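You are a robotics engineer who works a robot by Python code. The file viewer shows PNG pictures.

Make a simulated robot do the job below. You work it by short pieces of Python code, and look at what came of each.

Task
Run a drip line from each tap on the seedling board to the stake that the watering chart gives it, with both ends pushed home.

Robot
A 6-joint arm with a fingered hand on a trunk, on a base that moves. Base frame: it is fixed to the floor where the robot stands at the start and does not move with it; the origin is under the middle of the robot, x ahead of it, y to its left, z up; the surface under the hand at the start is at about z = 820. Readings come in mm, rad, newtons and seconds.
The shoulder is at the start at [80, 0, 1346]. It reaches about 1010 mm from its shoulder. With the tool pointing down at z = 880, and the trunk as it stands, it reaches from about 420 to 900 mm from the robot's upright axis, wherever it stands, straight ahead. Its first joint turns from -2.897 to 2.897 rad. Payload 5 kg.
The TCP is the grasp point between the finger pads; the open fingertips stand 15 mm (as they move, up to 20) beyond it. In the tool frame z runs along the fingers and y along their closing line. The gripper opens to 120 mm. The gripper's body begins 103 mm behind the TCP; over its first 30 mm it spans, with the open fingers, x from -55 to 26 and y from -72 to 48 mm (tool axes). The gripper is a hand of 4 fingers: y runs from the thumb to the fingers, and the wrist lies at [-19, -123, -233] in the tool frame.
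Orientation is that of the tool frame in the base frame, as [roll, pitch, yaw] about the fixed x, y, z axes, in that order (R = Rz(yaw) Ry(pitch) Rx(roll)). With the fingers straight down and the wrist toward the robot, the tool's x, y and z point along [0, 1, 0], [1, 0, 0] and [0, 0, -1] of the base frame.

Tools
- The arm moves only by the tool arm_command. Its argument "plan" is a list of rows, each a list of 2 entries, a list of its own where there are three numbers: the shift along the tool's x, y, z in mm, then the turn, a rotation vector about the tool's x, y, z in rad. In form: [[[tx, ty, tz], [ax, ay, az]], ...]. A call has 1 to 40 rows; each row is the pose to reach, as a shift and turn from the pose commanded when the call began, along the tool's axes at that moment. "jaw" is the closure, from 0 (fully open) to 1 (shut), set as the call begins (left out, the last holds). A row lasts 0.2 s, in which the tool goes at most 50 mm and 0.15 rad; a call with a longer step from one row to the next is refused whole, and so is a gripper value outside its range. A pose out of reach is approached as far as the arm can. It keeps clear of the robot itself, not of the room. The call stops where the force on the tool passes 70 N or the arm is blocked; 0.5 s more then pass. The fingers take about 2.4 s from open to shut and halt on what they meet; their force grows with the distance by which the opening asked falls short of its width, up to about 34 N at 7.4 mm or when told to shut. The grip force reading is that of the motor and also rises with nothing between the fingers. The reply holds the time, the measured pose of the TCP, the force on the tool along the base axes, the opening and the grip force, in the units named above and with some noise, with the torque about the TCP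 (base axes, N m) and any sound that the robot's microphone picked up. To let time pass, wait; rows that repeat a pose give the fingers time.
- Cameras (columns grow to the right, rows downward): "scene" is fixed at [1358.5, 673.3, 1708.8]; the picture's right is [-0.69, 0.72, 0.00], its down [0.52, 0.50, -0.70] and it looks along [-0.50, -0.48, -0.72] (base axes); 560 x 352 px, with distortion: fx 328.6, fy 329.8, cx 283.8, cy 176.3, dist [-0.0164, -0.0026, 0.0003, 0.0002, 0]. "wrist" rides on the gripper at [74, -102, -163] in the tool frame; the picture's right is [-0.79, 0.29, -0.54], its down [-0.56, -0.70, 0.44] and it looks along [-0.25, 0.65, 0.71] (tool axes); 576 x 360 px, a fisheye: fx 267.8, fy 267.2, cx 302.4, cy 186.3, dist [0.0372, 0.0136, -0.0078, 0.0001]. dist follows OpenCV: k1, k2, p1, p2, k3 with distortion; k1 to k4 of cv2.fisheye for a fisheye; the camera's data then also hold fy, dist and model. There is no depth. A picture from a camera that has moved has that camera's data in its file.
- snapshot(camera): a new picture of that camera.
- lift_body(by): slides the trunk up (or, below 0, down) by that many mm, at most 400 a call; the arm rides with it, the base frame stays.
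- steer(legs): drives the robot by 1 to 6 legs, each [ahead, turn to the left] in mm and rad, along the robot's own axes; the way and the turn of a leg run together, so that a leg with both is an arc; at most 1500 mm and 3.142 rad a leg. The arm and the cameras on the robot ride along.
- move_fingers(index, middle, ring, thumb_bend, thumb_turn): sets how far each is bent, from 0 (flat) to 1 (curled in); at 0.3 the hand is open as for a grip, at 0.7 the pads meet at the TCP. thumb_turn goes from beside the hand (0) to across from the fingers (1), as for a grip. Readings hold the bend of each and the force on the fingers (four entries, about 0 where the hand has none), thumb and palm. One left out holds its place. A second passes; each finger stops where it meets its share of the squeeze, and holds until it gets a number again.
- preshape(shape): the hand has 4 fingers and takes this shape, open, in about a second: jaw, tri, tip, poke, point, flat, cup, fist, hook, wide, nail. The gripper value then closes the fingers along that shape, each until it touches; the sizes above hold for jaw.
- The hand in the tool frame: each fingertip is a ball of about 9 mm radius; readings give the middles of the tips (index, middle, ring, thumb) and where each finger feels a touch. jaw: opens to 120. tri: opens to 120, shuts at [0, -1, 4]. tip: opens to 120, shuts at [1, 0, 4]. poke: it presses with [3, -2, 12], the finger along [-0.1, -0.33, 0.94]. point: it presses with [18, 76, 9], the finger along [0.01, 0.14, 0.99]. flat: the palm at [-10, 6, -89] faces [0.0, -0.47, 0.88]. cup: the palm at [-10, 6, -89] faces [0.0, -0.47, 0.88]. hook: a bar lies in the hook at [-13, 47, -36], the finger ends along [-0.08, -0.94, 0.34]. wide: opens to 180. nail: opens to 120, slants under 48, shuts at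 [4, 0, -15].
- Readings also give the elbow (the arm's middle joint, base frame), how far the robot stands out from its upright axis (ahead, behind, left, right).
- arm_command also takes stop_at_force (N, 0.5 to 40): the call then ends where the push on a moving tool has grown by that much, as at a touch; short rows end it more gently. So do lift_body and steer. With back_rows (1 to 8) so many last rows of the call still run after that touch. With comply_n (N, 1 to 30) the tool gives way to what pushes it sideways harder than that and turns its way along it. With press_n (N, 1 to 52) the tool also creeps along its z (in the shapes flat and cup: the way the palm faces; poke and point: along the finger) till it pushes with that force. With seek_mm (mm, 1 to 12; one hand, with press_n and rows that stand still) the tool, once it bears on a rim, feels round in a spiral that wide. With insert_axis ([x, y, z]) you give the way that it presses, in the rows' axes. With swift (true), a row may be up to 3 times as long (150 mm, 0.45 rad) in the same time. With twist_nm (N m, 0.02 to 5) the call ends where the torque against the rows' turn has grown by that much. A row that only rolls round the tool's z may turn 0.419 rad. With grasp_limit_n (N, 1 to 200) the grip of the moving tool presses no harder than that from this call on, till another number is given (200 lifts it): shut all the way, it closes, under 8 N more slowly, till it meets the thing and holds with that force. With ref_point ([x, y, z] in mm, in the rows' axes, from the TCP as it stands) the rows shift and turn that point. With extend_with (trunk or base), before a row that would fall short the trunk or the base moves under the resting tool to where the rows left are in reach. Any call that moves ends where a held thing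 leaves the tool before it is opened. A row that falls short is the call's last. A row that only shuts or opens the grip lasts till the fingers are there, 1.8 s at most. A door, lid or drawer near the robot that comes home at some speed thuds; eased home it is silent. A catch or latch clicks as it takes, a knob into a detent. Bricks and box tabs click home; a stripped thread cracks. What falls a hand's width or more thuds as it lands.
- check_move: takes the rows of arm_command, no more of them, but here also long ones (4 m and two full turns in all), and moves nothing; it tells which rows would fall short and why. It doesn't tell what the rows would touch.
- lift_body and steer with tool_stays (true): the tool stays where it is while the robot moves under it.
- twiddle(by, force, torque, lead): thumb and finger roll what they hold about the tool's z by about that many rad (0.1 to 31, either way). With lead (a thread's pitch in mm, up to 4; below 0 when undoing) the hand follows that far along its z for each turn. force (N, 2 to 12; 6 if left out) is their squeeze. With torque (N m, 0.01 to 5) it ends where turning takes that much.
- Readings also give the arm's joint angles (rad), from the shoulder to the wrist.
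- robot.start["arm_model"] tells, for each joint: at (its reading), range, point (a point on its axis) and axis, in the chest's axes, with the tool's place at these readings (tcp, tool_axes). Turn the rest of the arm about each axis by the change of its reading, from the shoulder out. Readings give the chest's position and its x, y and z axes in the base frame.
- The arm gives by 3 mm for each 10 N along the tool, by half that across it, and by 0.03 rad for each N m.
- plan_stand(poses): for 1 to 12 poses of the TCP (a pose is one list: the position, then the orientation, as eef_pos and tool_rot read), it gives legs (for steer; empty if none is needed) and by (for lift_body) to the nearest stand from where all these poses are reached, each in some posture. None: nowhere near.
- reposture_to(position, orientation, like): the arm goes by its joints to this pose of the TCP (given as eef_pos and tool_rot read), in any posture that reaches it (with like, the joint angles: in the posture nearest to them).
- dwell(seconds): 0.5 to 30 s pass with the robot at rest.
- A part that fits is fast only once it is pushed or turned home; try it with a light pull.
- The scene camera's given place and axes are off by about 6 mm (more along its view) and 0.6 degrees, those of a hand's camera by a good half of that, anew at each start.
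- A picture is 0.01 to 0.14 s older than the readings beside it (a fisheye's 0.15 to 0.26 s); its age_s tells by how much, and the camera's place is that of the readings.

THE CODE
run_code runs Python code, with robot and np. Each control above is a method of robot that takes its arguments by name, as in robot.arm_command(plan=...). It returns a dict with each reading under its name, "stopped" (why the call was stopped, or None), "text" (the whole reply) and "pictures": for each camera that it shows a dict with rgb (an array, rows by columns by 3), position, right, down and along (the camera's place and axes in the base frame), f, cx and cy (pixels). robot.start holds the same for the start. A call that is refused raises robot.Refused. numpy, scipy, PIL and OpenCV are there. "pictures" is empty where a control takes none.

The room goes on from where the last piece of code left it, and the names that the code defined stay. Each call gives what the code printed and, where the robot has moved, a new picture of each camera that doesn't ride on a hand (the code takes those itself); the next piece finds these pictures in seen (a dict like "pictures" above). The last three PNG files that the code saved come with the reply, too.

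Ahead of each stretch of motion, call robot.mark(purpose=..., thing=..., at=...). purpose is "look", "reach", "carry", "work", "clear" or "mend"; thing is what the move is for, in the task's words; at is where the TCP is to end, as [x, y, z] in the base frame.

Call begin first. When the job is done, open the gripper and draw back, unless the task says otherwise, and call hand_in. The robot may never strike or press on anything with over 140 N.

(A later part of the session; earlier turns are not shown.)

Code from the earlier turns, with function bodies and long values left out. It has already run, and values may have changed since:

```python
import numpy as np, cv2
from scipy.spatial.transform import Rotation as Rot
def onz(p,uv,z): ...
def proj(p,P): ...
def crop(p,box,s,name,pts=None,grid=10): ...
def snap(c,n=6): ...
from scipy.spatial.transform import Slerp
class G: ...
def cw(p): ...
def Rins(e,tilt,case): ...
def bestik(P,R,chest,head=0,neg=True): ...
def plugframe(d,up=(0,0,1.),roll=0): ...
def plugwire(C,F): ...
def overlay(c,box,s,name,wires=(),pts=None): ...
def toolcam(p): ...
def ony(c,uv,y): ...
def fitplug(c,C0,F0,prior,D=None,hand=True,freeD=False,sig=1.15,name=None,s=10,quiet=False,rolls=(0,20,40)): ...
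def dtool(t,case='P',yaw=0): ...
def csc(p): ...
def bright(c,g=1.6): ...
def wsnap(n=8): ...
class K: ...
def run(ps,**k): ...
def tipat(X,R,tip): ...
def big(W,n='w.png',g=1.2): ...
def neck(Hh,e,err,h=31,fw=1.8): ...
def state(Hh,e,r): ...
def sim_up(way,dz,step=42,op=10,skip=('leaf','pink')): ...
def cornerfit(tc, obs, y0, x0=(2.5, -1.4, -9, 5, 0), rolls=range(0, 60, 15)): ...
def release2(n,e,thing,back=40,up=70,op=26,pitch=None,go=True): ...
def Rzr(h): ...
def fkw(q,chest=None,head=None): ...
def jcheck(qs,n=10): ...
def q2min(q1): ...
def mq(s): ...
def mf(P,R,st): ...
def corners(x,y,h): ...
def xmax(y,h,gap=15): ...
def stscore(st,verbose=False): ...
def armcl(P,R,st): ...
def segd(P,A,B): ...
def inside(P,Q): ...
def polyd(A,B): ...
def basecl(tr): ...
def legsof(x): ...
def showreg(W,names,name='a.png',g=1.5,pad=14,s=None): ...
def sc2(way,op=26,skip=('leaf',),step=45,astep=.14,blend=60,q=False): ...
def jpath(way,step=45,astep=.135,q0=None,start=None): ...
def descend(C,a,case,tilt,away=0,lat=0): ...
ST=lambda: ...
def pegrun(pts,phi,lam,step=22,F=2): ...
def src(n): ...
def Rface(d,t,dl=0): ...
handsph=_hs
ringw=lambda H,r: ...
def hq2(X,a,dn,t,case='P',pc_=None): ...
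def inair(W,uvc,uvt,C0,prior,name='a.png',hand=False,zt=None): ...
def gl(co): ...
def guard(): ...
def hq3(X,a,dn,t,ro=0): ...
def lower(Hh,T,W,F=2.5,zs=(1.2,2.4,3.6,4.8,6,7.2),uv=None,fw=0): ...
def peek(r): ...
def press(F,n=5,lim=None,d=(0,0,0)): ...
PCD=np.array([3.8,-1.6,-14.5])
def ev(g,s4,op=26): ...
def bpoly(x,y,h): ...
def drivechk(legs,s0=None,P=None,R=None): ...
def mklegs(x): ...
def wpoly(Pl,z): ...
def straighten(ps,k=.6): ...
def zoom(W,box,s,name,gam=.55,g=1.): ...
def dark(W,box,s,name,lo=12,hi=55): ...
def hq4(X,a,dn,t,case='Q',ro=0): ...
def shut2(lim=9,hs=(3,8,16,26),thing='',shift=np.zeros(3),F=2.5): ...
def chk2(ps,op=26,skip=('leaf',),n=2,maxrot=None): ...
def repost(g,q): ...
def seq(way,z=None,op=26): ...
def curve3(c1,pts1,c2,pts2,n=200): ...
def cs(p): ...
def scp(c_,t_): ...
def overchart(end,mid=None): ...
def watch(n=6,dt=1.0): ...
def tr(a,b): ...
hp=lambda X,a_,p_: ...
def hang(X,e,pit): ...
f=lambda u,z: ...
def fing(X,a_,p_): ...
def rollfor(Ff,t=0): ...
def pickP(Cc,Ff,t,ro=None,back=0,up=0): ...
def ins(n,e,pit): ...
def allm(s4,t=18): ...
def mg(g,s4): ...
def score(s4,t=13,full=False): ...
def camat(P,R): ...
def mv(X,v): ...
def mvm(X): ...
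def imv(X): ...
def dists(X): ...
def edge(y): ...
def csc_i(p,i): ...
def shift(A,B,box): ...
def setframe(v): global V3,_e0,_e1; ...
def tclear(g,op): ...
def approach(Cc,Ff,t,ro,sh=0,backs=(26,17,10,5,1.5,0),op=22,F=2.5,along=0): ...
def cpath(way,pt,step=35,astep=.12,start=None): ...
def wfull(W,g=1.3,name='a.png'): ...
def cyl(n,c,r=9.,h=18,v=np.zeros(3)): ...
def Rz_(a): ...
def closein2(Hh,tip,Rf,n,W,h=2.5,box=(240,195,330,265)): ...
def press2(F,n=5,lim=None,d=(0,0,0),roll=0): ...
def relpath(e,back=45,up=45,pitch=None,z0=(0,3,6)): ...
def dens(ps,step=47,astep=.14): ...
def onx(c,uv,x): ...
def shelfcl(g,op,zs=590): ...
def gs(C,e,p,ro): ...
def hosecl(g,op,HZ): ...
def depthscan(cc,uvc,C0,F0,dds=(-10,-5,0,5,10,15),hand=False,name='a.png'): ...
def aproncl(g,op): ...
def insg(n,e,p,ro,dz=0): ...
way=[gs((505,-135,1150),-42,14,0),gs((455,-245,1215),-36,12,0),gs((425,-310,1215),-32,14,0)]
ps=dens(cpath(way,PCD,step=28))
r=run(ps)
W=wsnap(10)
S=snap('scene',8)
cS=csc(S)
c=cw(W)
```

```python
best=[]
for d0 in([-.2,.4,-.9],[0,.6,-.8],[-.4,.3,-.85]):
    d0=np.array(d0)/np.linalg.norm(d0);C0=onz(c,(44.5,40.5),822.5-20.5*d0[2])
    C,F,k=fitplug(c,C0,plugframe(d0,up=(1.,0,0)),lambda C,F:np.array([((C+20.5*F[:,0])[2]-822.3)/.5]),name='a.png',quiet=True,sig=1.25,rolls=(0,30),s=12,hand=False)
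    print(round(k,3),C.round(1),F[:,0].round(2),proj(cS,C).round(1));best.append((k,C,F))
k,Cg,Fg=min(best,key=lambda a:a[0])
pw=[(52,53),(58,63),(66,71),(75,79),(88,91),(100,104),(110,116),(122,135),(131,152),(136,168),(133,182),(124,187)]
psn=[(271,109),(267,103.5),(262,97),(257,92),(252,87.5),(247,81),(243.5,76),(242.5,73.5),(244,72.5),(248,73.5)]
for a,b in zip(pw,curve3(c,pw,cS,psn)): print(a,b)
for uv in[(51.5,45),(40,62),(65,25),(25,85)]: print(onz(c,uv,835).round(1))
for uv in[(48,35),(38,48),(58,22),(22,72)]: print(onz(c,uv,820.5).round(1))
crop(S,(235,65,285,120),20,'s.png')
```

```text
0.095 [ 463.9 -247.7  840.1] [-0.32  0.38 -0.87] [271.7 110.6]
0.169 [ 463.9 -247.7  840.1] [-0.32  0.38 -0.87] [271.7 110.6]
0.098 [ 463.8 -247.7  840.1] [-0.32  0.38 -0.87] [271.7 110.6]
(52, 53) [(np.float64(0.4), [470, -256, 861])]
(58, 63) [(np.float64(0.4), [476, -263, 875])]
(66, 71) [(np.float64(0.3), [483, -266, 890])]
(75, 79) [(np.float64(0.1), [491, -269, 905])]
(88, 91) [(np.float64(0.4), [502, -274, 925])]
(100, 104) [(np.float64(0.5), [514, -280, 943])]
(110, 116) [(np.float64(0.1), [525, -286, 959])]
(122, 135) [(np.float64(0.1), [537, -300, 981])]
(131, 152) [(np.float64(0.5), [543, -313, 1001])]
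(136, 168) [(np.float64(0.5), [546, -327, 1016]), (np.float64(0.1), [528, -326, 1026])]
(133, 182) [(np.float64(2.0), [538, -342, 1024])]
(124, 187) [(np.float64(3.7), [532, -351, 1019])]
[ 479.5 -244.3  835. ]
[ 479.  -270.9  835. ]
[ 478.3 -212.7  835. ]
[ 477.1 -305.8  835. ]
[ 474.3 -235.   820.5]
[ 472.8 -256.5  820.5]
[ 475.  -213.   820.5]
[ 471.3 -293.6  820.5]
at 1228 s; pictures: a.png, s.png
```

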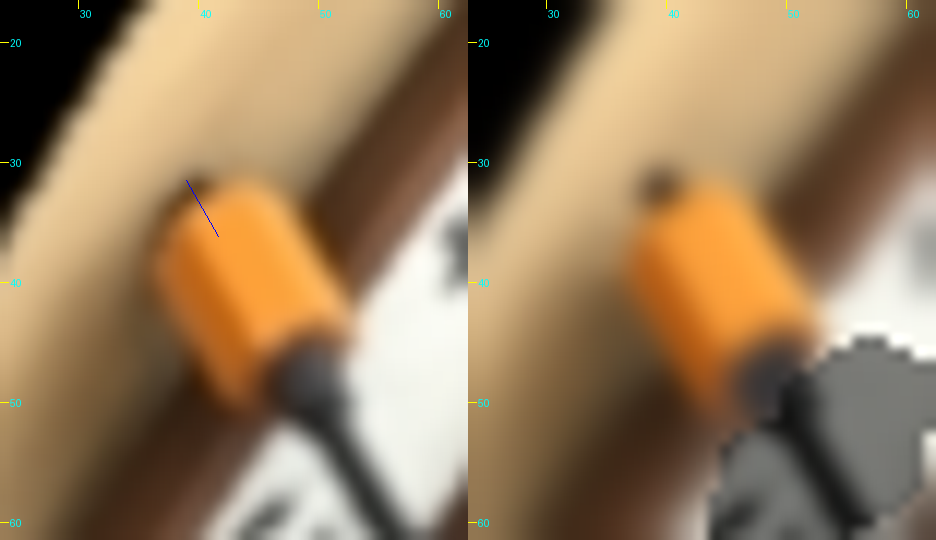

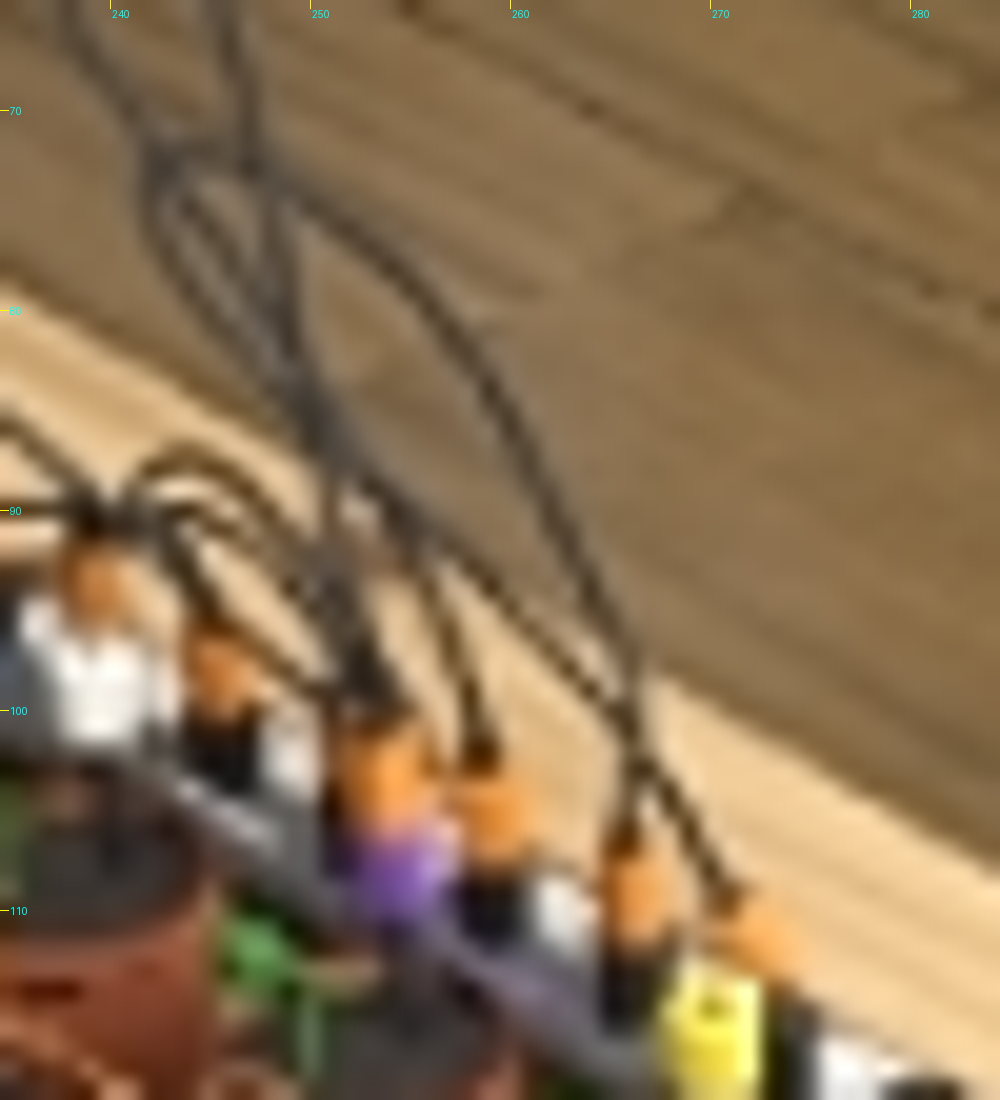

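```python
hz=np.array([[470,-256,859],[476,-263,875],[483,-266,890],[491,-269,905],[502,-274,925],[514,-280,943],[525,-286,959],[537,-300,981],[543,-313,1001]],float)
HZ=np.concatenate([np.linspace(a,b,6) for a,b in zip(hz,hz[1:])])
print([(z,round(float(dists(np.array([[500,-245,z]],float))['board'][0]),1)) for z in(850,870)],[(x,round(float(dists(np.array([[x,-245,830]],float))['board'][0]),1)) for x in(460,470)])
def boardcl(g,op,xe=474,zt=841):
    H=handsph(op);X=H[:,:3]@g[1].T+g[0];dx=xe+(X[:,1]+245)*.011-X[:,0];dz=X[:,2]-zt
    return float((np.where((dx>0)&(dz>0),np.hypot(dx,dz),np.maximum(dx,dz))-H[:,3]).min().round(1))
d=Fg[:,0]
for e in(-30,-20,-10,0):
  for ro in(14,20):
    o_=[]
    for p in(36,42,48):
        g=gs(Cg-1.5*d,e,p,ro);s=bestik(*g,G.chest,G.head);dt=g[1].T@d;y=g[1][:,1]-d*(g[1][:,1]@d);ph=np.degrees(np.arctan2(y@Fg[:,2],y@Fg[:,1]))
        o_.append((None if s is None else round(float(mq(s)),2),float(tclear(g,22)[0]),boardcl(g,22),hosecl(g,22,HZ),'t%d y%d h%d'%(np.degrees(np.arctan2(dt[2],dt[0])),np.degrees(np.arcsin(dt[1])),ph%60-30)))
    print(e,ro,o_)
```

```text
[(850, 11.5), (870, 12.2)] [(460, 12.0), (470, 2.0)]
-30 14 [(0.45, 8.2, -4.2, 10.2, 't7 y-3 h-14'), (0.49, 9.0, -4.6, 8.2, 't13 y-3 h-12'), (0.53, 9.2, -5.1, 4.3, 't19 y-3 h-11')]
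-30 20 [(0.43, 4.8, -2.6, 9.7, 't7 y-9 h-13'), (0.46, 6.3, -3.1, 7.7, 't13 y-9 h-11'), (0.51, 7.9, -3.7, 4.1, 't19 y-8 h-9')]
-20 14 [(0.52, 8.2, -4.2, 10.0, 't9 y0 h-23'), (0.56, 9.0, -4.6, 8.2, 't15 y0 h-21'), (0.6, 9.2, -5.1, 4.4, 't21 y1 h-20')]
-20 20 [(0.5, 4.8, -2.6, 9.4, 't9 y-5 h-22'), (0.54, 6.3, -3.1, 7.5, 't15 y-4 h-20'), (0.58, 7.9, -3.7, 3.2, 't21 y-4 h-18')]
-10 14 [(0.61, 8.2, -3.5, 9.7, 't11 y5 h28'), (0.6, 9.0, -4.1, 8.0, 't17 y5 h29'), (0.54, 9.2, -4.7, 4.8, 't23 y5 h-29')]
-10 20 [(0.59, 4.8, -2.4, 9.0, 't11 y0 h29'), (0.62, 6.3, -3.0, 6.9, 't17 y0 h-28'), (0.6, 7.9, -3.7, 2.7, 't23 y0 h-26')]
0 14 [(0.49, 8.2, -1.3, 9.3, 't14 y8 h19'), (0.45, 9.0, -1.9, 7.8, 't20 y9 h20'), (0.41, 9.2, -2.5, 5.6, 't26 y9 h21')]
0 20 [(0.53, 4.8, -0.9, 8.5, 't14 y3 h20'), (0.5, 6.3, -1.7, 6.2, 't20 y3 h22'), (0.46, 7.9, -2.6, 2.6, 't25 y4 h24')]
at 1228 s; pictures: none, as the robot has not moved
```

```python
g=gs(Cg-2*d,-12,40,18);hv=(g[0]-34*g[1][:,2],g[1])
way=[gs((405,-270,1040),-24,28,7),hv]
ps=dens(cpath(way,PCD,step=42));ps.append(ps[-1]);assert chk2(ps,24,('leaf',))
robot.mark(purpose='mend',thing='dropped plug of the line from tap 4',at=g[0].round().tolist())
r=run(ps,jaw=1-23/120);print(r['shape'],r['fingertips'])
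W=wsnap(10);K.W=W;c1=cw(W);wfull(W,1.2)
overlay(cw(bright(W,1.3)),(235,195,335,295),10,'w.png',[plugwire(Cg,Fg),np.array([[[474+(y+245)*.011,y,z],[474+(y+285)*.011,y+40,z]] for y in(-330,-290,-250,-210) for z in(820.5,838.5)])])
```

```text
turn 0.57 net 0.57 way 369 q7 -2.10..-1.78
rows 12 marg 0.44 maxdq 0.11 [(31.7, 'board', 'hand', 10), (35.4, 'table', 'hand', 10)] ok
t 1230.2 P [452.2, -245.7, 857.6] F [0.5, -0.3, -0.3] w 24.3 ff 0.1 0.1 [] 
nail [[3.7, 20.9, -14.7], [-11.1, -3.8, -56.4], [-33.4, -8.9, -65.2], [3.0, -22.1, -15.4]]
at 1230 s; pictures: scene, a.png, w.png
```

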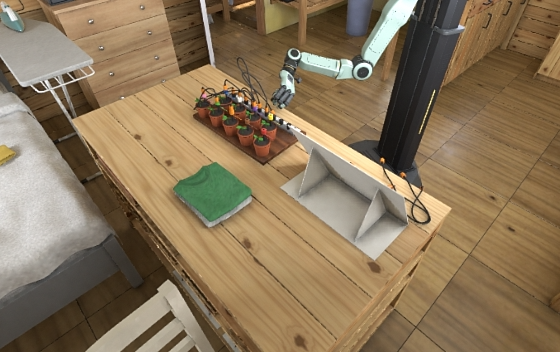

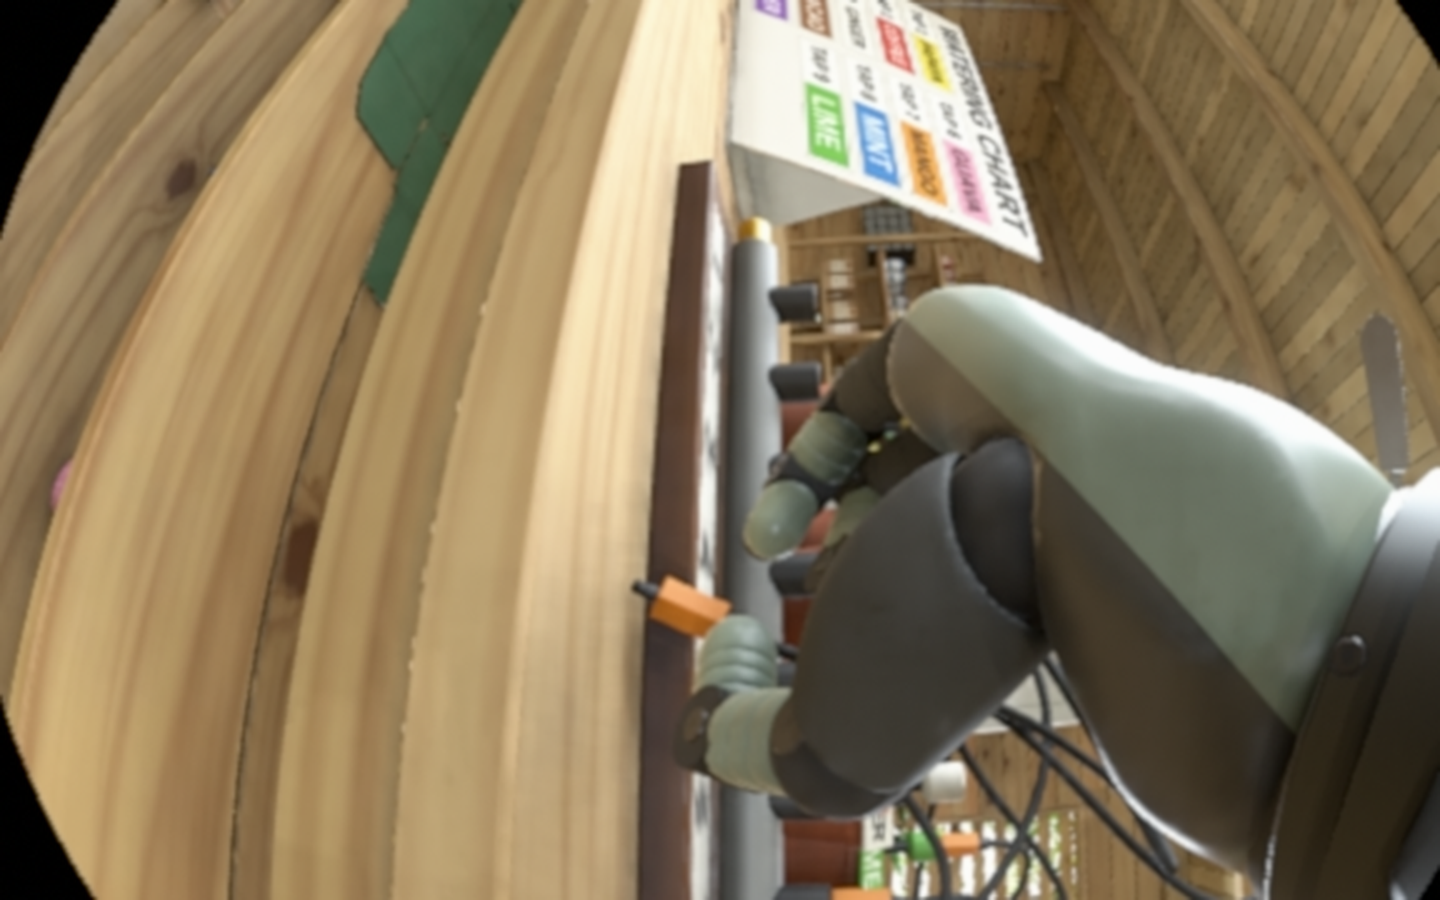

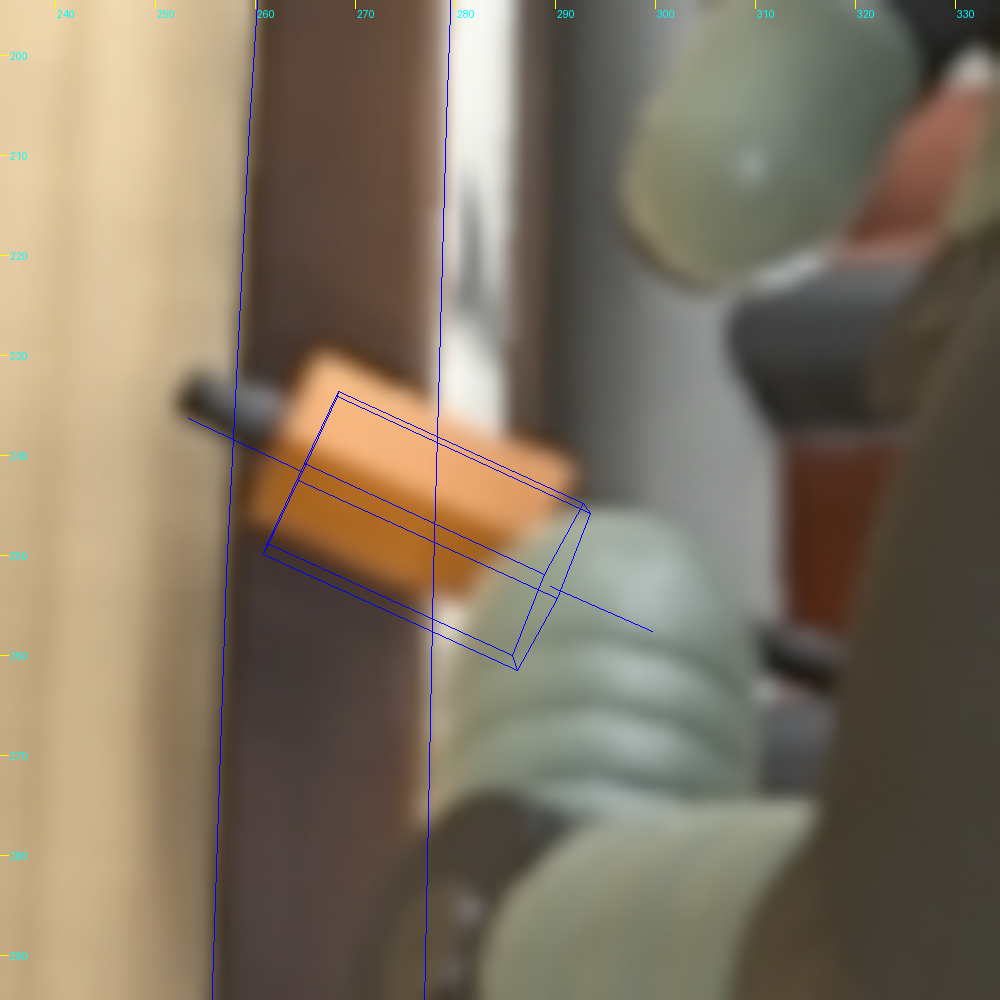

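```python
Cg2,Fg2,k=fitplug(c1,Cg+[0,2.8,-.5],Fg,lambda C,F:np.r_[(C[0]-464.2)/.5,(F[0,0]+.32)/.04],name='a.png',quiet=True,sig=1.25,rolls=(0,20,40),s=9,hand=True)
print(k,Cg2,Fg2.round(2),Cg2+20.5*Fg2[:,0])
d=Fg2[:,0]
for e in(-35,-25,-12,0,10):
  for ro in(12,18):
    o_=[]
    for p in(38,44):
        g=gs(Cg2-2*d,e,p,ro);s=bestik(*g,G.chest,G.head);dt=g[1].T@d;y=g[1][:,1]-d*(g[1][:,1]@d);ph=np.degrees(np.arctan2(y@Fg2[:,2],y@Fg2[:,1]))
        o_.append((None if s is None else round(float(mq(s)),2),float(tclear(g,22)[0]),boardcl(g,22,474,837),hosecl(g,22,HZ+[0,2.5,0]),'t%d y%d h%d'%(np.degrees(np.arctan2(dt[2],dt[0])),np.degrees(np.arcsin(dt[1])),ph%60-30)))
    print(e,ro,o_)
```

```text
0.1274373543850393 [ 464.02 -244.67  838.66] [[-0.26  0.49  0.83]
 [ 0.37  0.85 -0.38]
 [-0.89  0.21 -0.4 ]] [ 458.68 -237.08  820.38]
-35 12 [(0.43, 8.4, -1.9, 9.5, 't12 y-2 h-17'), (0.48, 8.6, -2.3, 7.4, 't18 y-2 h-16')]
-35 18 [(0.41, 5.4, -0.2, 8.9, 't12 y-8 h-16'), (0.45, 6.9, -0.8, 6.8, 't18 y-8 h-14')]
-25 12 [(0.5, 8.4, -1.9, 9.4, 't13 y1 h-26'), (0.54, 8.6, -2.3, 7.5, 't19 y1 h-25')]
-25 18 [(0.48, 5.4, -0.2, 8.7, 't13 y-4 h-25'), (0.51, 6.9, -0.8, 6.4, 't19 y-3 h-23')]
-12 12 [(0.6, 8.4, -1.6, 9.1, 't16 y6 h21'), (0.59, 8.6, -2.0, 7.4, 't22 y6 h22')]
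-12 18 [(0.58, 5.4, -0.2, 8.3, 't16 y0 h23'), (0.62, 6.9, -0.8, 5.7, 't22 y1 h24')]
0 12 [(0.47, 8.4, 0.4, 8.7, 't20 y10 h10'), (0.43, 8.6, -0.1, 7.2, 't26 y11 h11')]
0 18 [(0.51, 5.4, 1.0, 7.7, 't20 y4 h12'), (0.48, 6.9, 0.3, 5.5, 't25 y5 h13')]
10 12 [(0.33, 8.4, -1.3, 8.2, 't24 y13 h0'), (0.31, 8.6, -1.1, 6.9, 't29 y13 h1')]
10 18 [(0.37, 5.4, -0.2, 7.2, 't23 y7 h2'), (0.35, 6.9, 0.2, 5.6, 't29 y8 h4')]
at 1230 s; pictures: a.png
```

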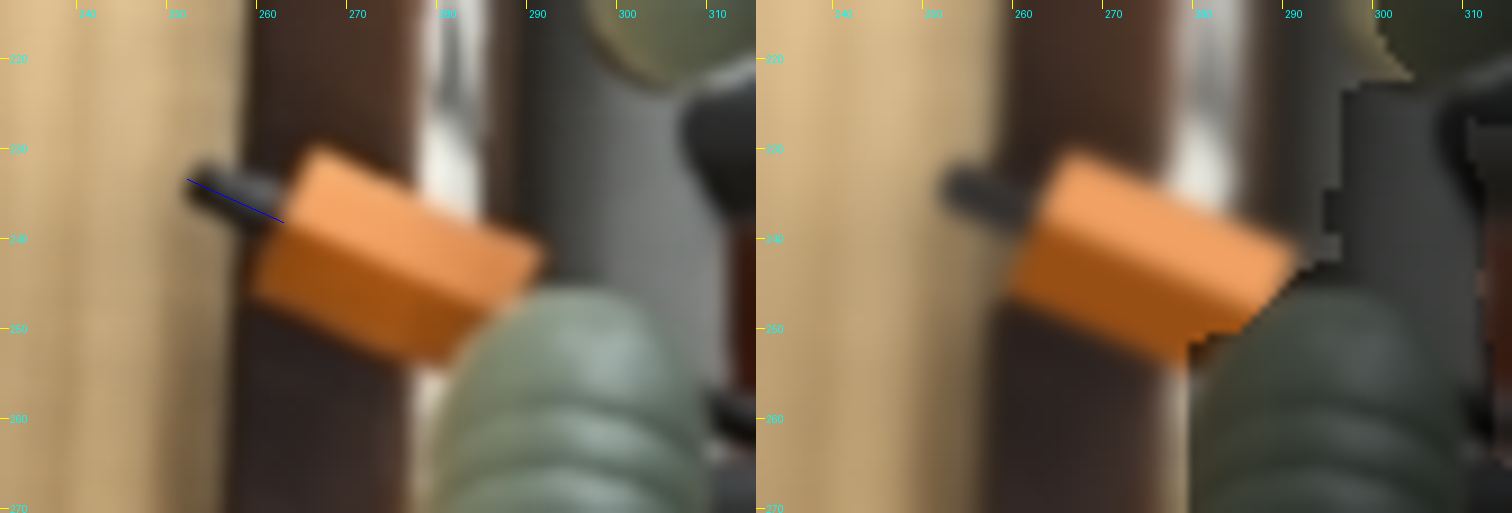

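```python
g=gs(Cg2-1.5*d,3,39,18);R=g[1];off=(G.cP-W['P']);print(off.round(1))
P1=g[0]+off*.7-0.6*R[:,1]
X0=G.cP+G.cR@PCD;X1=P1+R@PCD;sl=Slerp([0,1],Rot.from_matrix([G.cR,R]))
ps=[(X0+(X1-20*R[:,2]-X0)*u-sl(u).as_matrix()@PCD,sl(u).as_matrix()) for u in(.4,.8)]+[(P1-b*R[:,2],R) for b in(17,10,5,1.5,0,0)]
ps=dens(ps);assert chk2(ps,22,('leaf','board'))
r=run(ps,stop_at_force=2.5)
W=wsnap(10);K.W=W;c2=cw(W);print('plug in tool',(W['R'].T@(Cg2-W['P'])).round(1),r.get('touch'))
overlay(cw(bright(W,1.3)),(250,185,350,285),9,'w.png',[plugwire(Cg2,Fg2)])
```

```text
[0.9 0.2 0.1]
turn 0.26 net 0.26 way 35 q7 -2.38..-2.19
rows 8 marg 0.43 maxdq 0.12 [(11.4, 'table', 'hand', 6), (33.9, 't4', 'hand', 6)] ok
t 1232.2 P [478.0, -243.2, 834.0] F [-0.2, 0.4, 0.4] w 24.5 ff 0.7 0.1 ['touch: [[5.2, 14.2, -6.1], -, -, -]'] 
plug in tool [  6.1  -1.2 -14.1] [[5.2, 14.2, -6.1], None, None, None]
at 1232 s; pictures: scene, w.png
```

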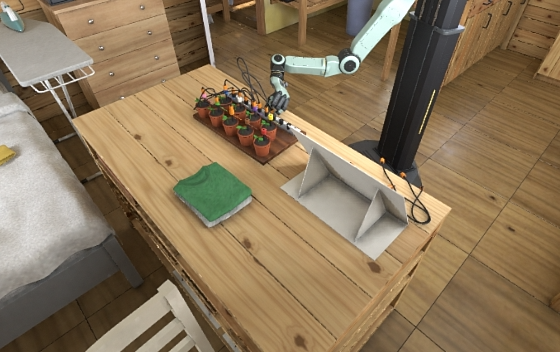

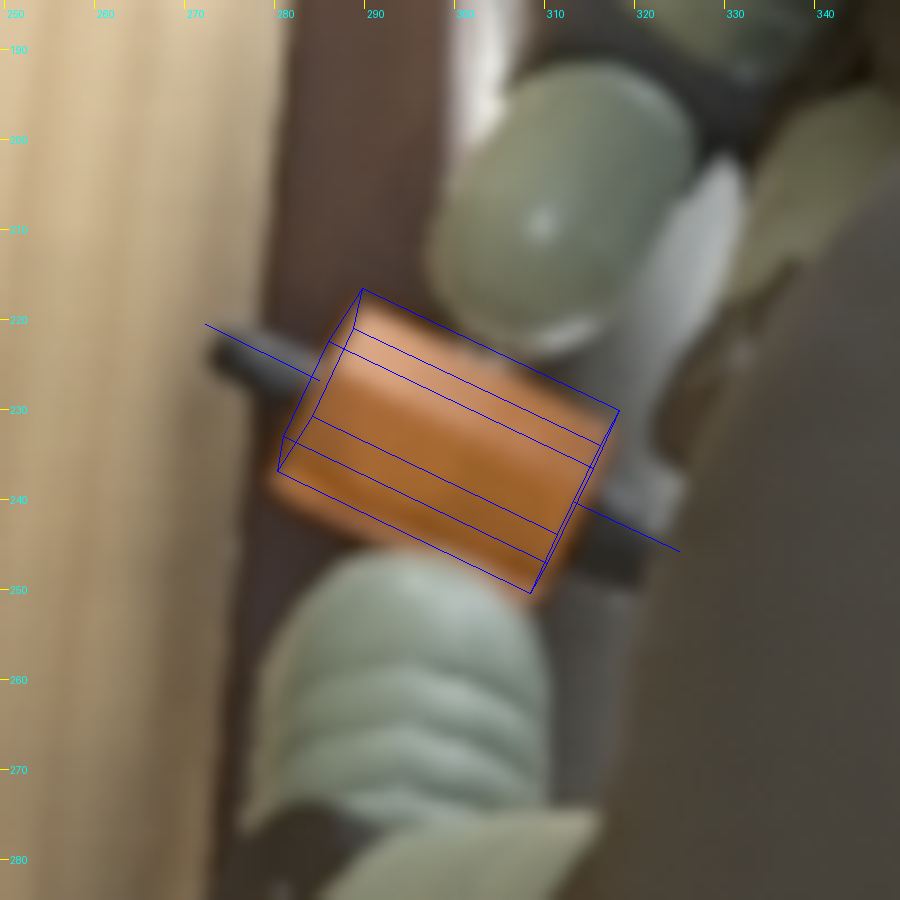

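```python
r=run([(G.cP,G.cR)]*4,jaw=1.0,grasp_limit_n=10);print(r['fingertips'])
W=wsnap(10);K.W=W;crop(bright(W,1.3),(255,195,335,270),11,'w.png')
```

```text
t 1233.5 P [478.2, -243.1, 833.7] F [0.6, 0.4, 0.4] w 11.9 ff 2.5 2.4 ['mean force: [-0.87, 0.33, 0.27]', 'touch: [[6.1, 4.7, -17.2], -, -, [1.6, -9.0, -15.8]]'] 
[[5.0, 12.7, -15.5], [-10.7, -5.1, -59.9], [-33.2, -7.7, -69.1], [2.8, -18.5, -16.9]]
at 1234 s; pictures: scene, w.png
```

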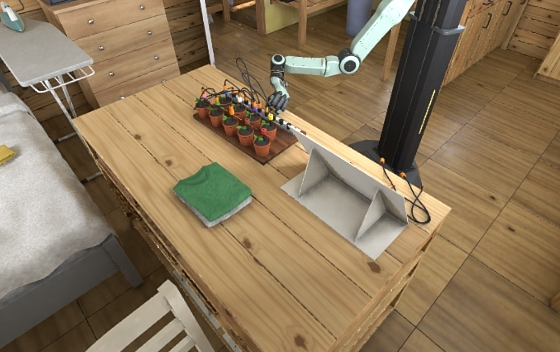

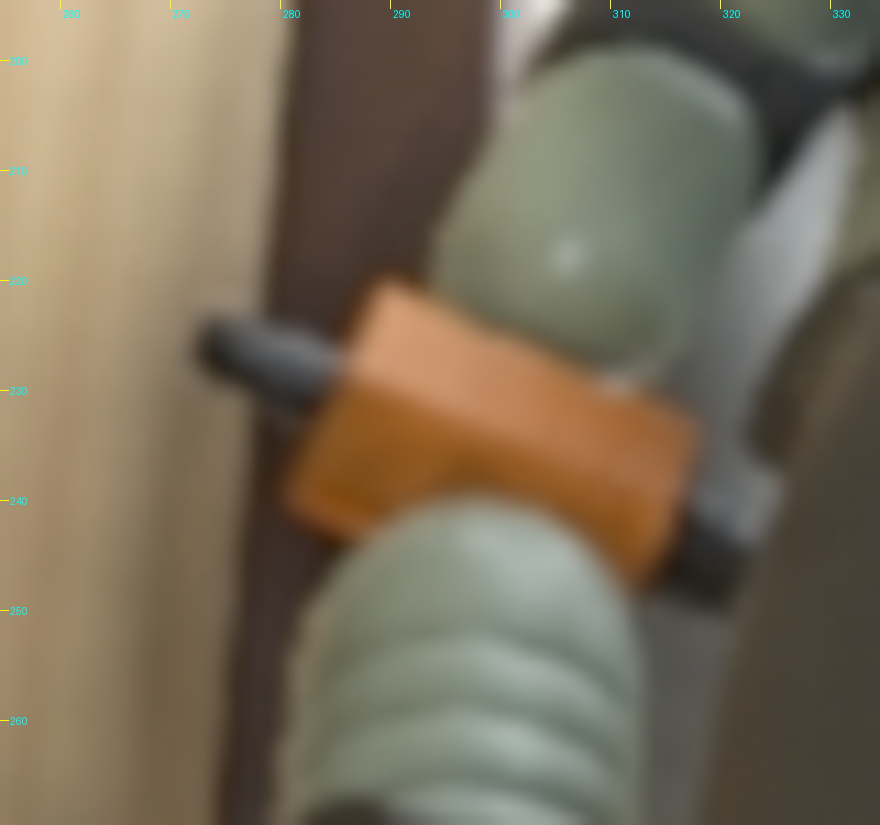

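```python
X0=G.cP+G.cR@PCD
way=[gs(X0+[-6,2,12],3,39,17),gs((440,-215,890),-14,32,10),gs((450,-165,955),-34,26,4)]
ps=[(G.cP,G.cR)]*2+dens(cpath(way,PCD,step=26));ps.append(ps[-1]);assert chk2(ps,10,('leaf','board'))
robot.mark(purpose='carry',thing='drip line from tap 4 to the brown stake',at=ins('brown',-45,22)[0].round().tolist())
r=run(ps,jaw=1.0,grasp_limit_n=10);print(r['fingertips'])
W=wsnap(10);K.W=W;wfull(W,1.2)
def fithand(W,t,name='b.png',yaw=-.05):
    tc=toolcam(W);T=G.r['touch'];mid=(np.array(T[0])+np.array(T[3]))/2
    C,F,k=fitplug(tc,mid,plugframe(dtool(t,'P',yaw),up=(0,1.,0)),lambda C,F:np.r_[((C+F[:,0]*((mid-C)@F[:,0]))[1]-mid[1])/.4,(F[1,0]-yaw)/.06],name=name,quiet=True,sig=1.25,rolls=(0,30),s=9,hand=True)
    K.Ch=C;K.d=F[:,0];K.tip=C+20.5*K.d;print('cost %.3f'%k,'mid',mid,'C',C.round(1),'tilt %.1f yaw %.1f'%(np.degrees(np.arcsin(F[2,0])),np.degrees(np.arcsin(F[1,0]))),'tip',K.tip.round(1))
fithand(W,20);S=snap('scene',8);cS=csc(S);crop(S,(205,30,335,140),10,'s.png')
```

```text
turn 0.62 net 0.60 way 146 q7 -2.38..-1.82
rows 11 marg 0.33 maxdq 0.20 [(12.3, 'table', 'hand', 0), (33.9, 't4', 'hand', 0)] ok
t 1235.9 P [463.3, -169.6, 951.7] F [-0.2, -0.2, -0.1] w 7.7 ff 3.1 3.5 ['touch: [[5.3, 4.9, -14.8], -, -, [2.8, -9.0, -13.8]]'] 
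[[4.9, 10.3, -14.1], [-10.8, -3.2, -68.3], [-33.0, -5.4, -75.2], [4.0, -17.6, -15.6]]
cost 0.189 mid [  4.05  -2.05 -14.3 ] C [ 4.2 -1.5 -4.9] tilt 10.6 yaw -9.6 tip [24.1 -4.9 -1.1]
at 1236 s; pictures: scene, a.png, b.png, s.png
```

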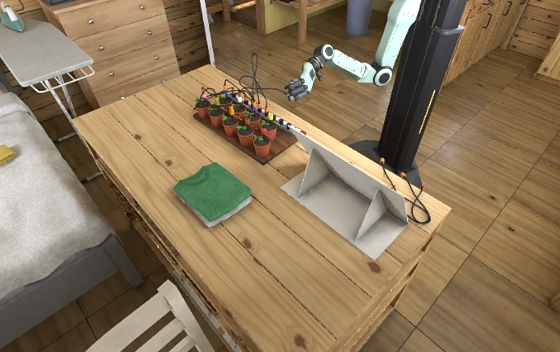

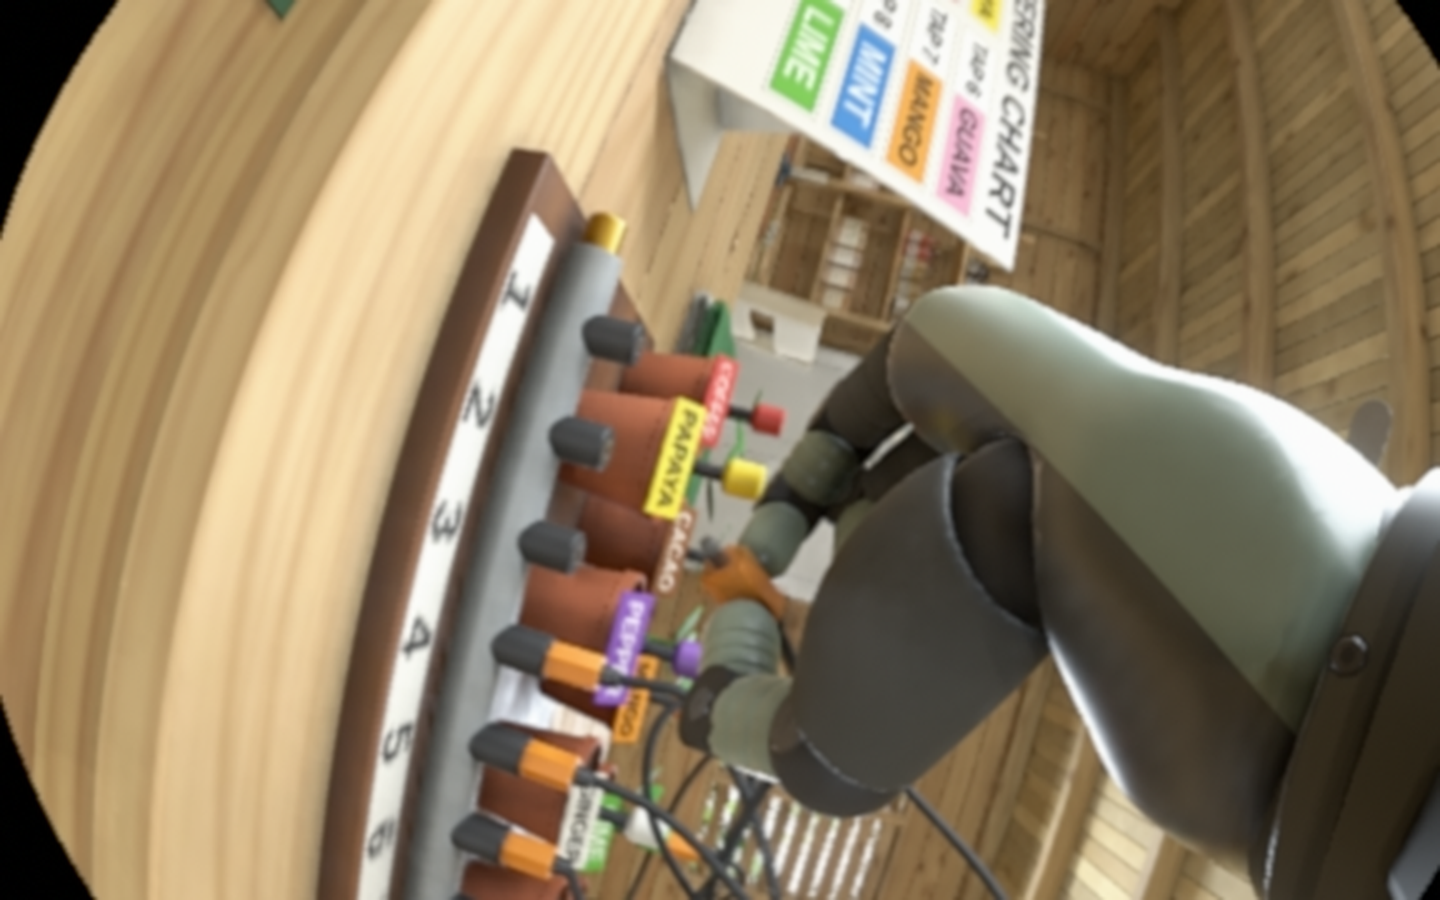

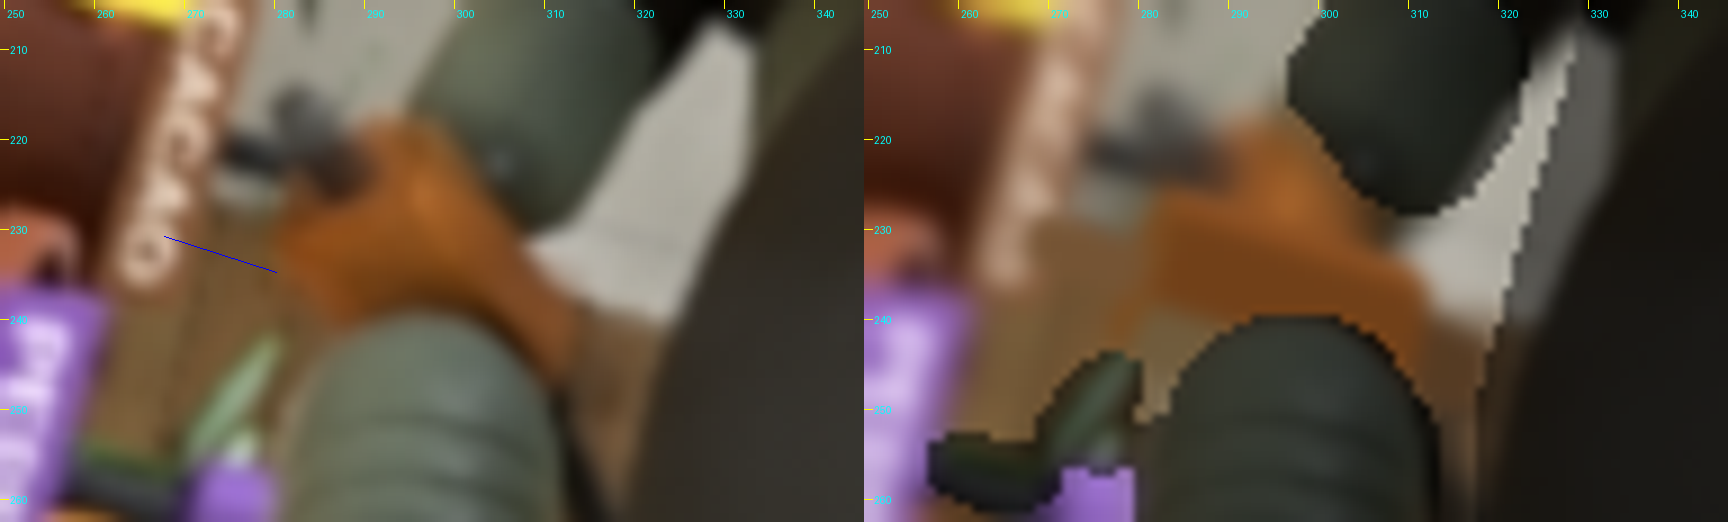

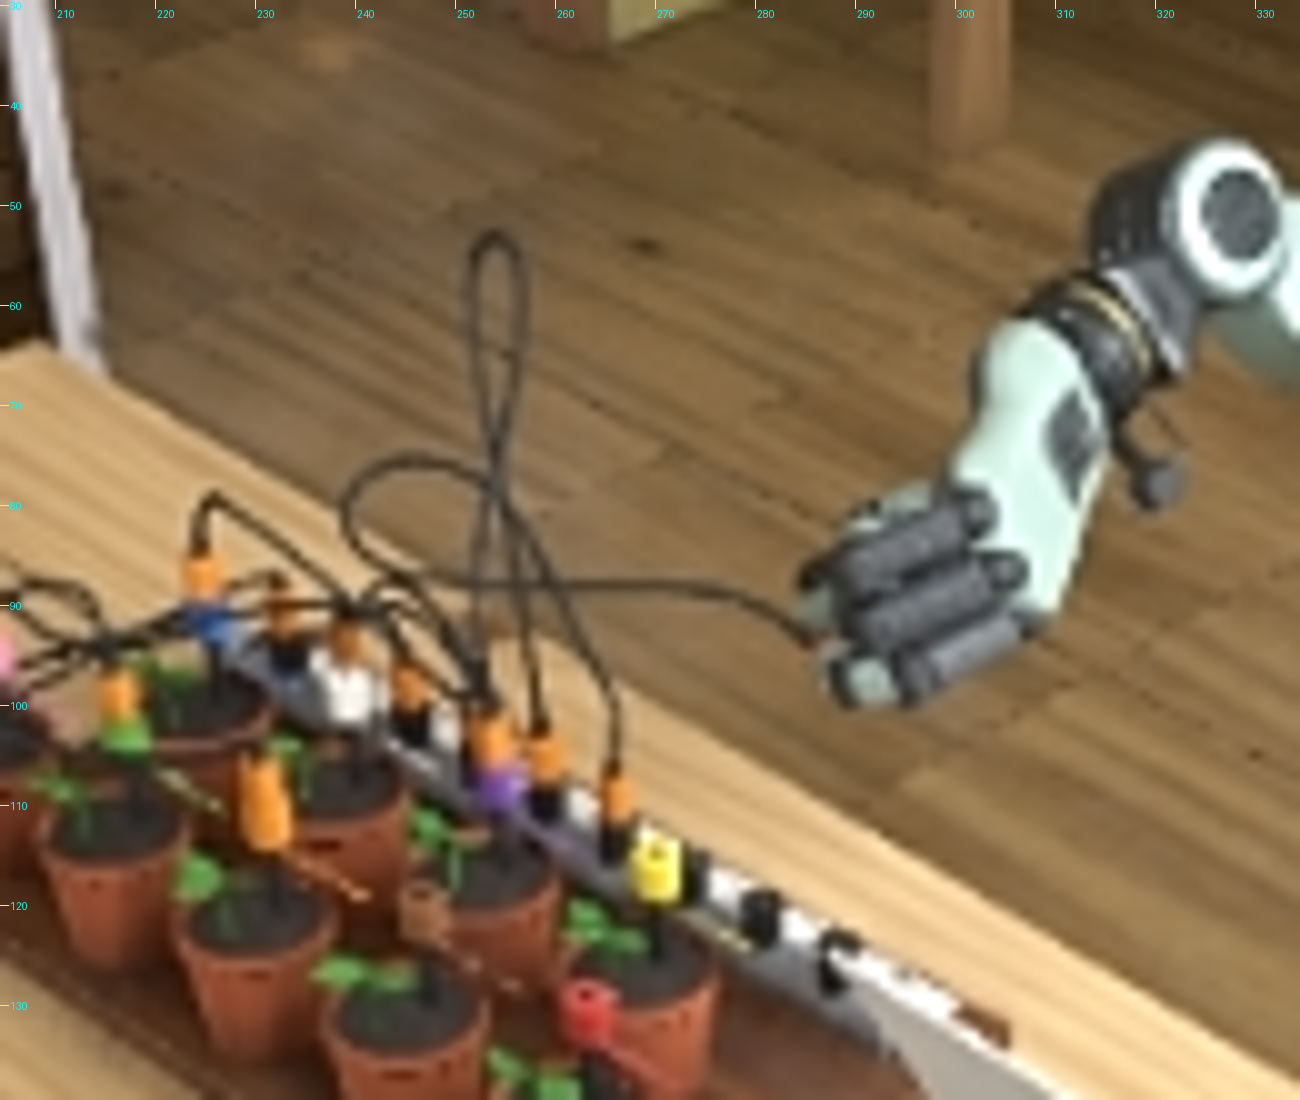

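```python
tc=toolcam(W);crop(bright(W,1.5),(265,200,335,270),12,'w.png')
for t in(-25,-40):
    C0=ony(tc,(296.5,233),-2)
    C,F,k=fitplug(tc,C0,plugframe(dtool(t,'P',0),up=(0,1.,0)),lambda C,F:np.r_[(C[1]+2)/.4,(F[1,0])/.08],name='b.png',quiet=True,sig=1.25,rolls=(0,30),s=9,hand=True)
    print(k,C.round(1),F[:,0].round(2),np.degrees(np.arcsin(F[2,0])))
K.Ch,K.d=C,F[:,0];K.tip=C+20.5*K.d
print(G.r['gripper_force'],G.r['finger forces'])
c=cw(W)
for nm,uv in(('loop tip',(238.5,81)),('top',(246,75.5)),('mid',(265,88))): print(nm,[onz(cS,uv,z).round().tolist() for z in(940,980,1020)])
```

```text
0.17924540700910896 [  5.8  -1.1 -10.8] [ 0.91  0.01 -0.41] -24.371191142529074
0.19519733900331118 [  7.3  -1.5 -12.5] [ 0.76 -0.22 -0.61] -37.776232410559714
4.3 [3.1, 0.0, 0.1, 0.1, 3.5, 0.0]
loop tip [[500.0, -424.0, 940.0], [545.0, -367.0, 980.0], [590.0, -311.0, 1020.0]]
top [[442.0, -436.0, 940.0], [490.0, -379.0, 980.0], [538.0, -322.0, 1020.0]]
mid [[461.0, -289.0, 940.0], [508.0, -240.0, 980.0], [554.0, -190.0, 1020.0]]
at 1236 s; pictures: w.png, b.png
```

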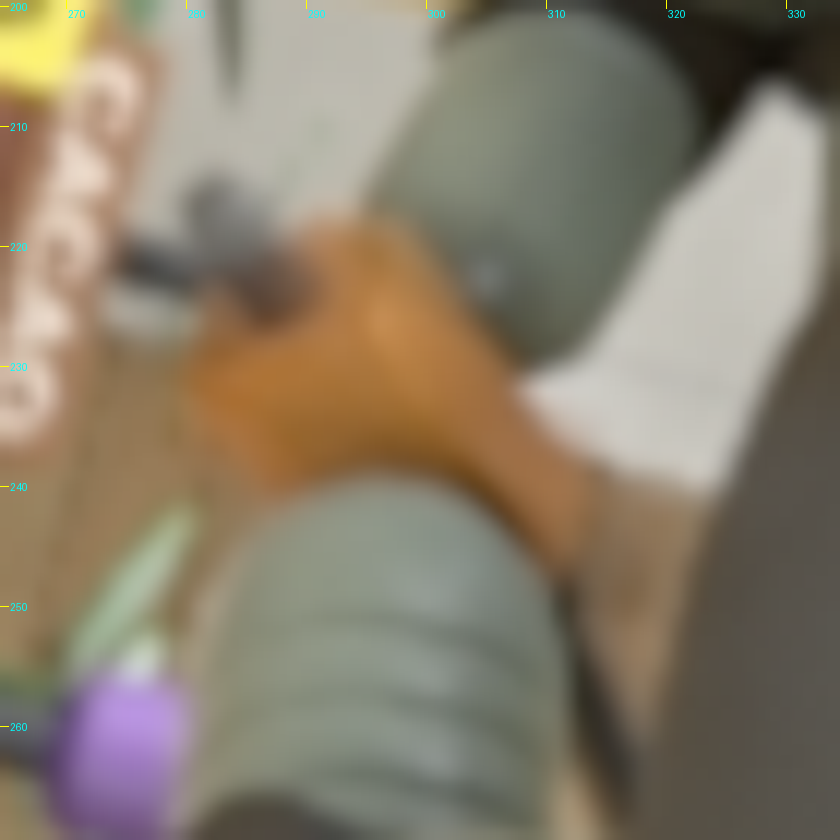

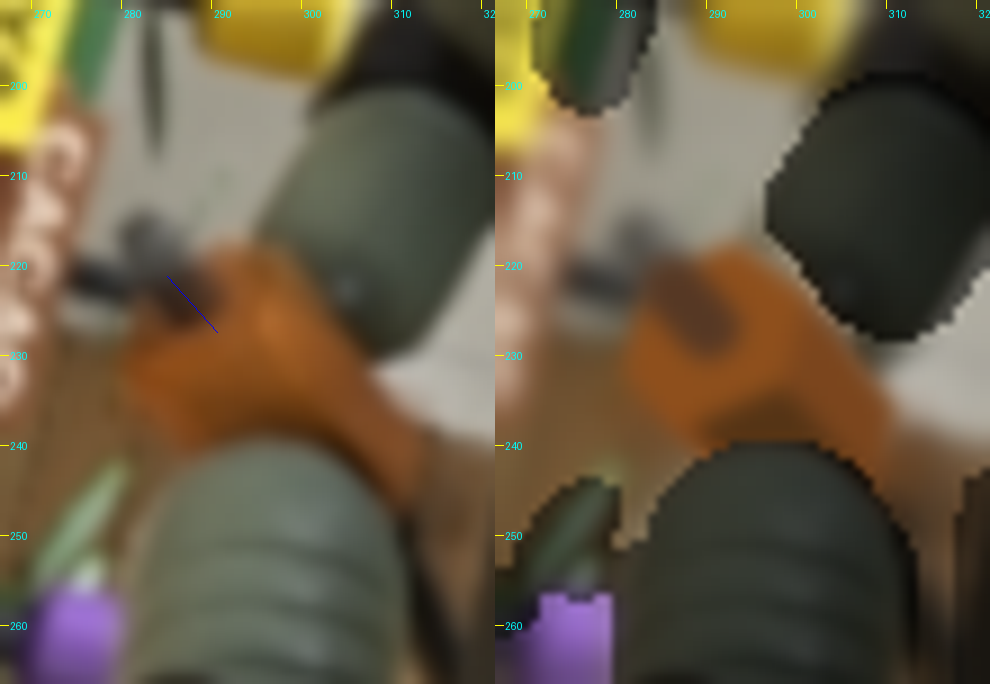

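```python
K.Ch=np.array([5.8,-1.6,-11.2]);K.d=dtool(-26);K.tip=K.Ch+20.5*K.d
for e in(-45,-35,-25):
  for p in(4,10):
    o_=[]
    for ro in(4,12):
        R=Rins(e,p,'P')@Rz_(ro);g=tipat((444,-226,822),R,K.tip);s=bestik(*g,G.chest,G.head)
        o_.append((round(float(mq(s)),2),round(float(s[0][5]),2),float(tclear(g,22)[0]),boardcl(g,22,474,837),(R@K.d).round(2).tolist()))
    print(e,p,o_)
```

```text
-45 4 [(-0.02, -0.41, 8.3, -0.9, [-0.31, 0.4, -0.86]), (-0.06, -0.42, 2.7, 4.3, [-0.22, 0.48, -0.85])]
-45 10 [(0.24, -0.45, 10.0, -1.8, [-0.37, 0.46, -0.81]), (0.19, -0.41, 3.9, 3.3, [-0.28, 0.55, -0.79])]
-35 4 [(-0.04, -0.69, 8.3, 1.9, [-0.37, 0.34, -0.86]), (-0.11, -0.7, 2.0, 6.6, [-0.3, 0.44, -0.85])]
-35 10 [(0.22, -0.71, 10.0, 0.3, [-0.45, 0.39, -0.81]), (0.16, -0.68, 3.9, 4.9, [-0.37, 0.49, -0.79])]
-25 4 [(-0.05, -0.95, 9.2, 6.2, [-0.43, 0.27, -0.86]), (-0.07, -0.95, 2.0, 9.9, [-0.37, 0.38, -0.85])]
-25 10 [(0.14, -0.95, 10.0, 4.2, [-0.51, 0.31, -0.81]), (0.13, -0.94, 3.9, 7.6, [-0.45, 0.42, -0.79])]
at 1236 s; pictures: none, as the robot has not moved
```

```python
R=Rins(-28,10,'P')@Rz_(7);Tt=np.array([446,-236,822.3])
way=[tipat((436,-205,880),Rins(-30,17,'P')@Rz_(6),K.tip),tipat(Tt+[-2,2,14],R,K.tip),tipat(Tt+[0,0,5],R,K.tip)]
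ps=dens(cpath(way,K.tip,step=26));assert chk2(ps,10,('leaf','board'));print([boardcl(p,10,474,837) for p in ps],boardcl(tipat(Tt,R,K.tip),20,474,837))
robot.mark(purpose='mend',thing='plug of the line from tap 4, stood on the table for a firmer grip',at=tipat(Tt,R,K.tip)[0].round().tolist())
r=run(ps+[ps[-1]])
W=wsnap(10);K.W=W;crop(bright(W,1.4),(255,195,335,270),11,'w.png')
```

```text
turn 0.30 net 0.30 way 131 q7 -2.83..-1.89
rows 8 marg 0.17 maxdq 0.18 [(15.2, 'table', 'hand', 7), (43.6, 't4', 'hand', 7)] ok
[103.9, 88.8, 73.8, 58.7, 43.3, 26.8, 14.0, 8.1] 3.3
t 1238.2 P [466.4, -249.2, 847.3] F [1.0, -0.2, -0.1] w 8.1 ff 4.0 3.8 ['touch: [[4.4, 4.9, -14.1], -, -, [4.1, -8.5, -16.7]]']
at 1238 s; pictures: scene, w.png
```

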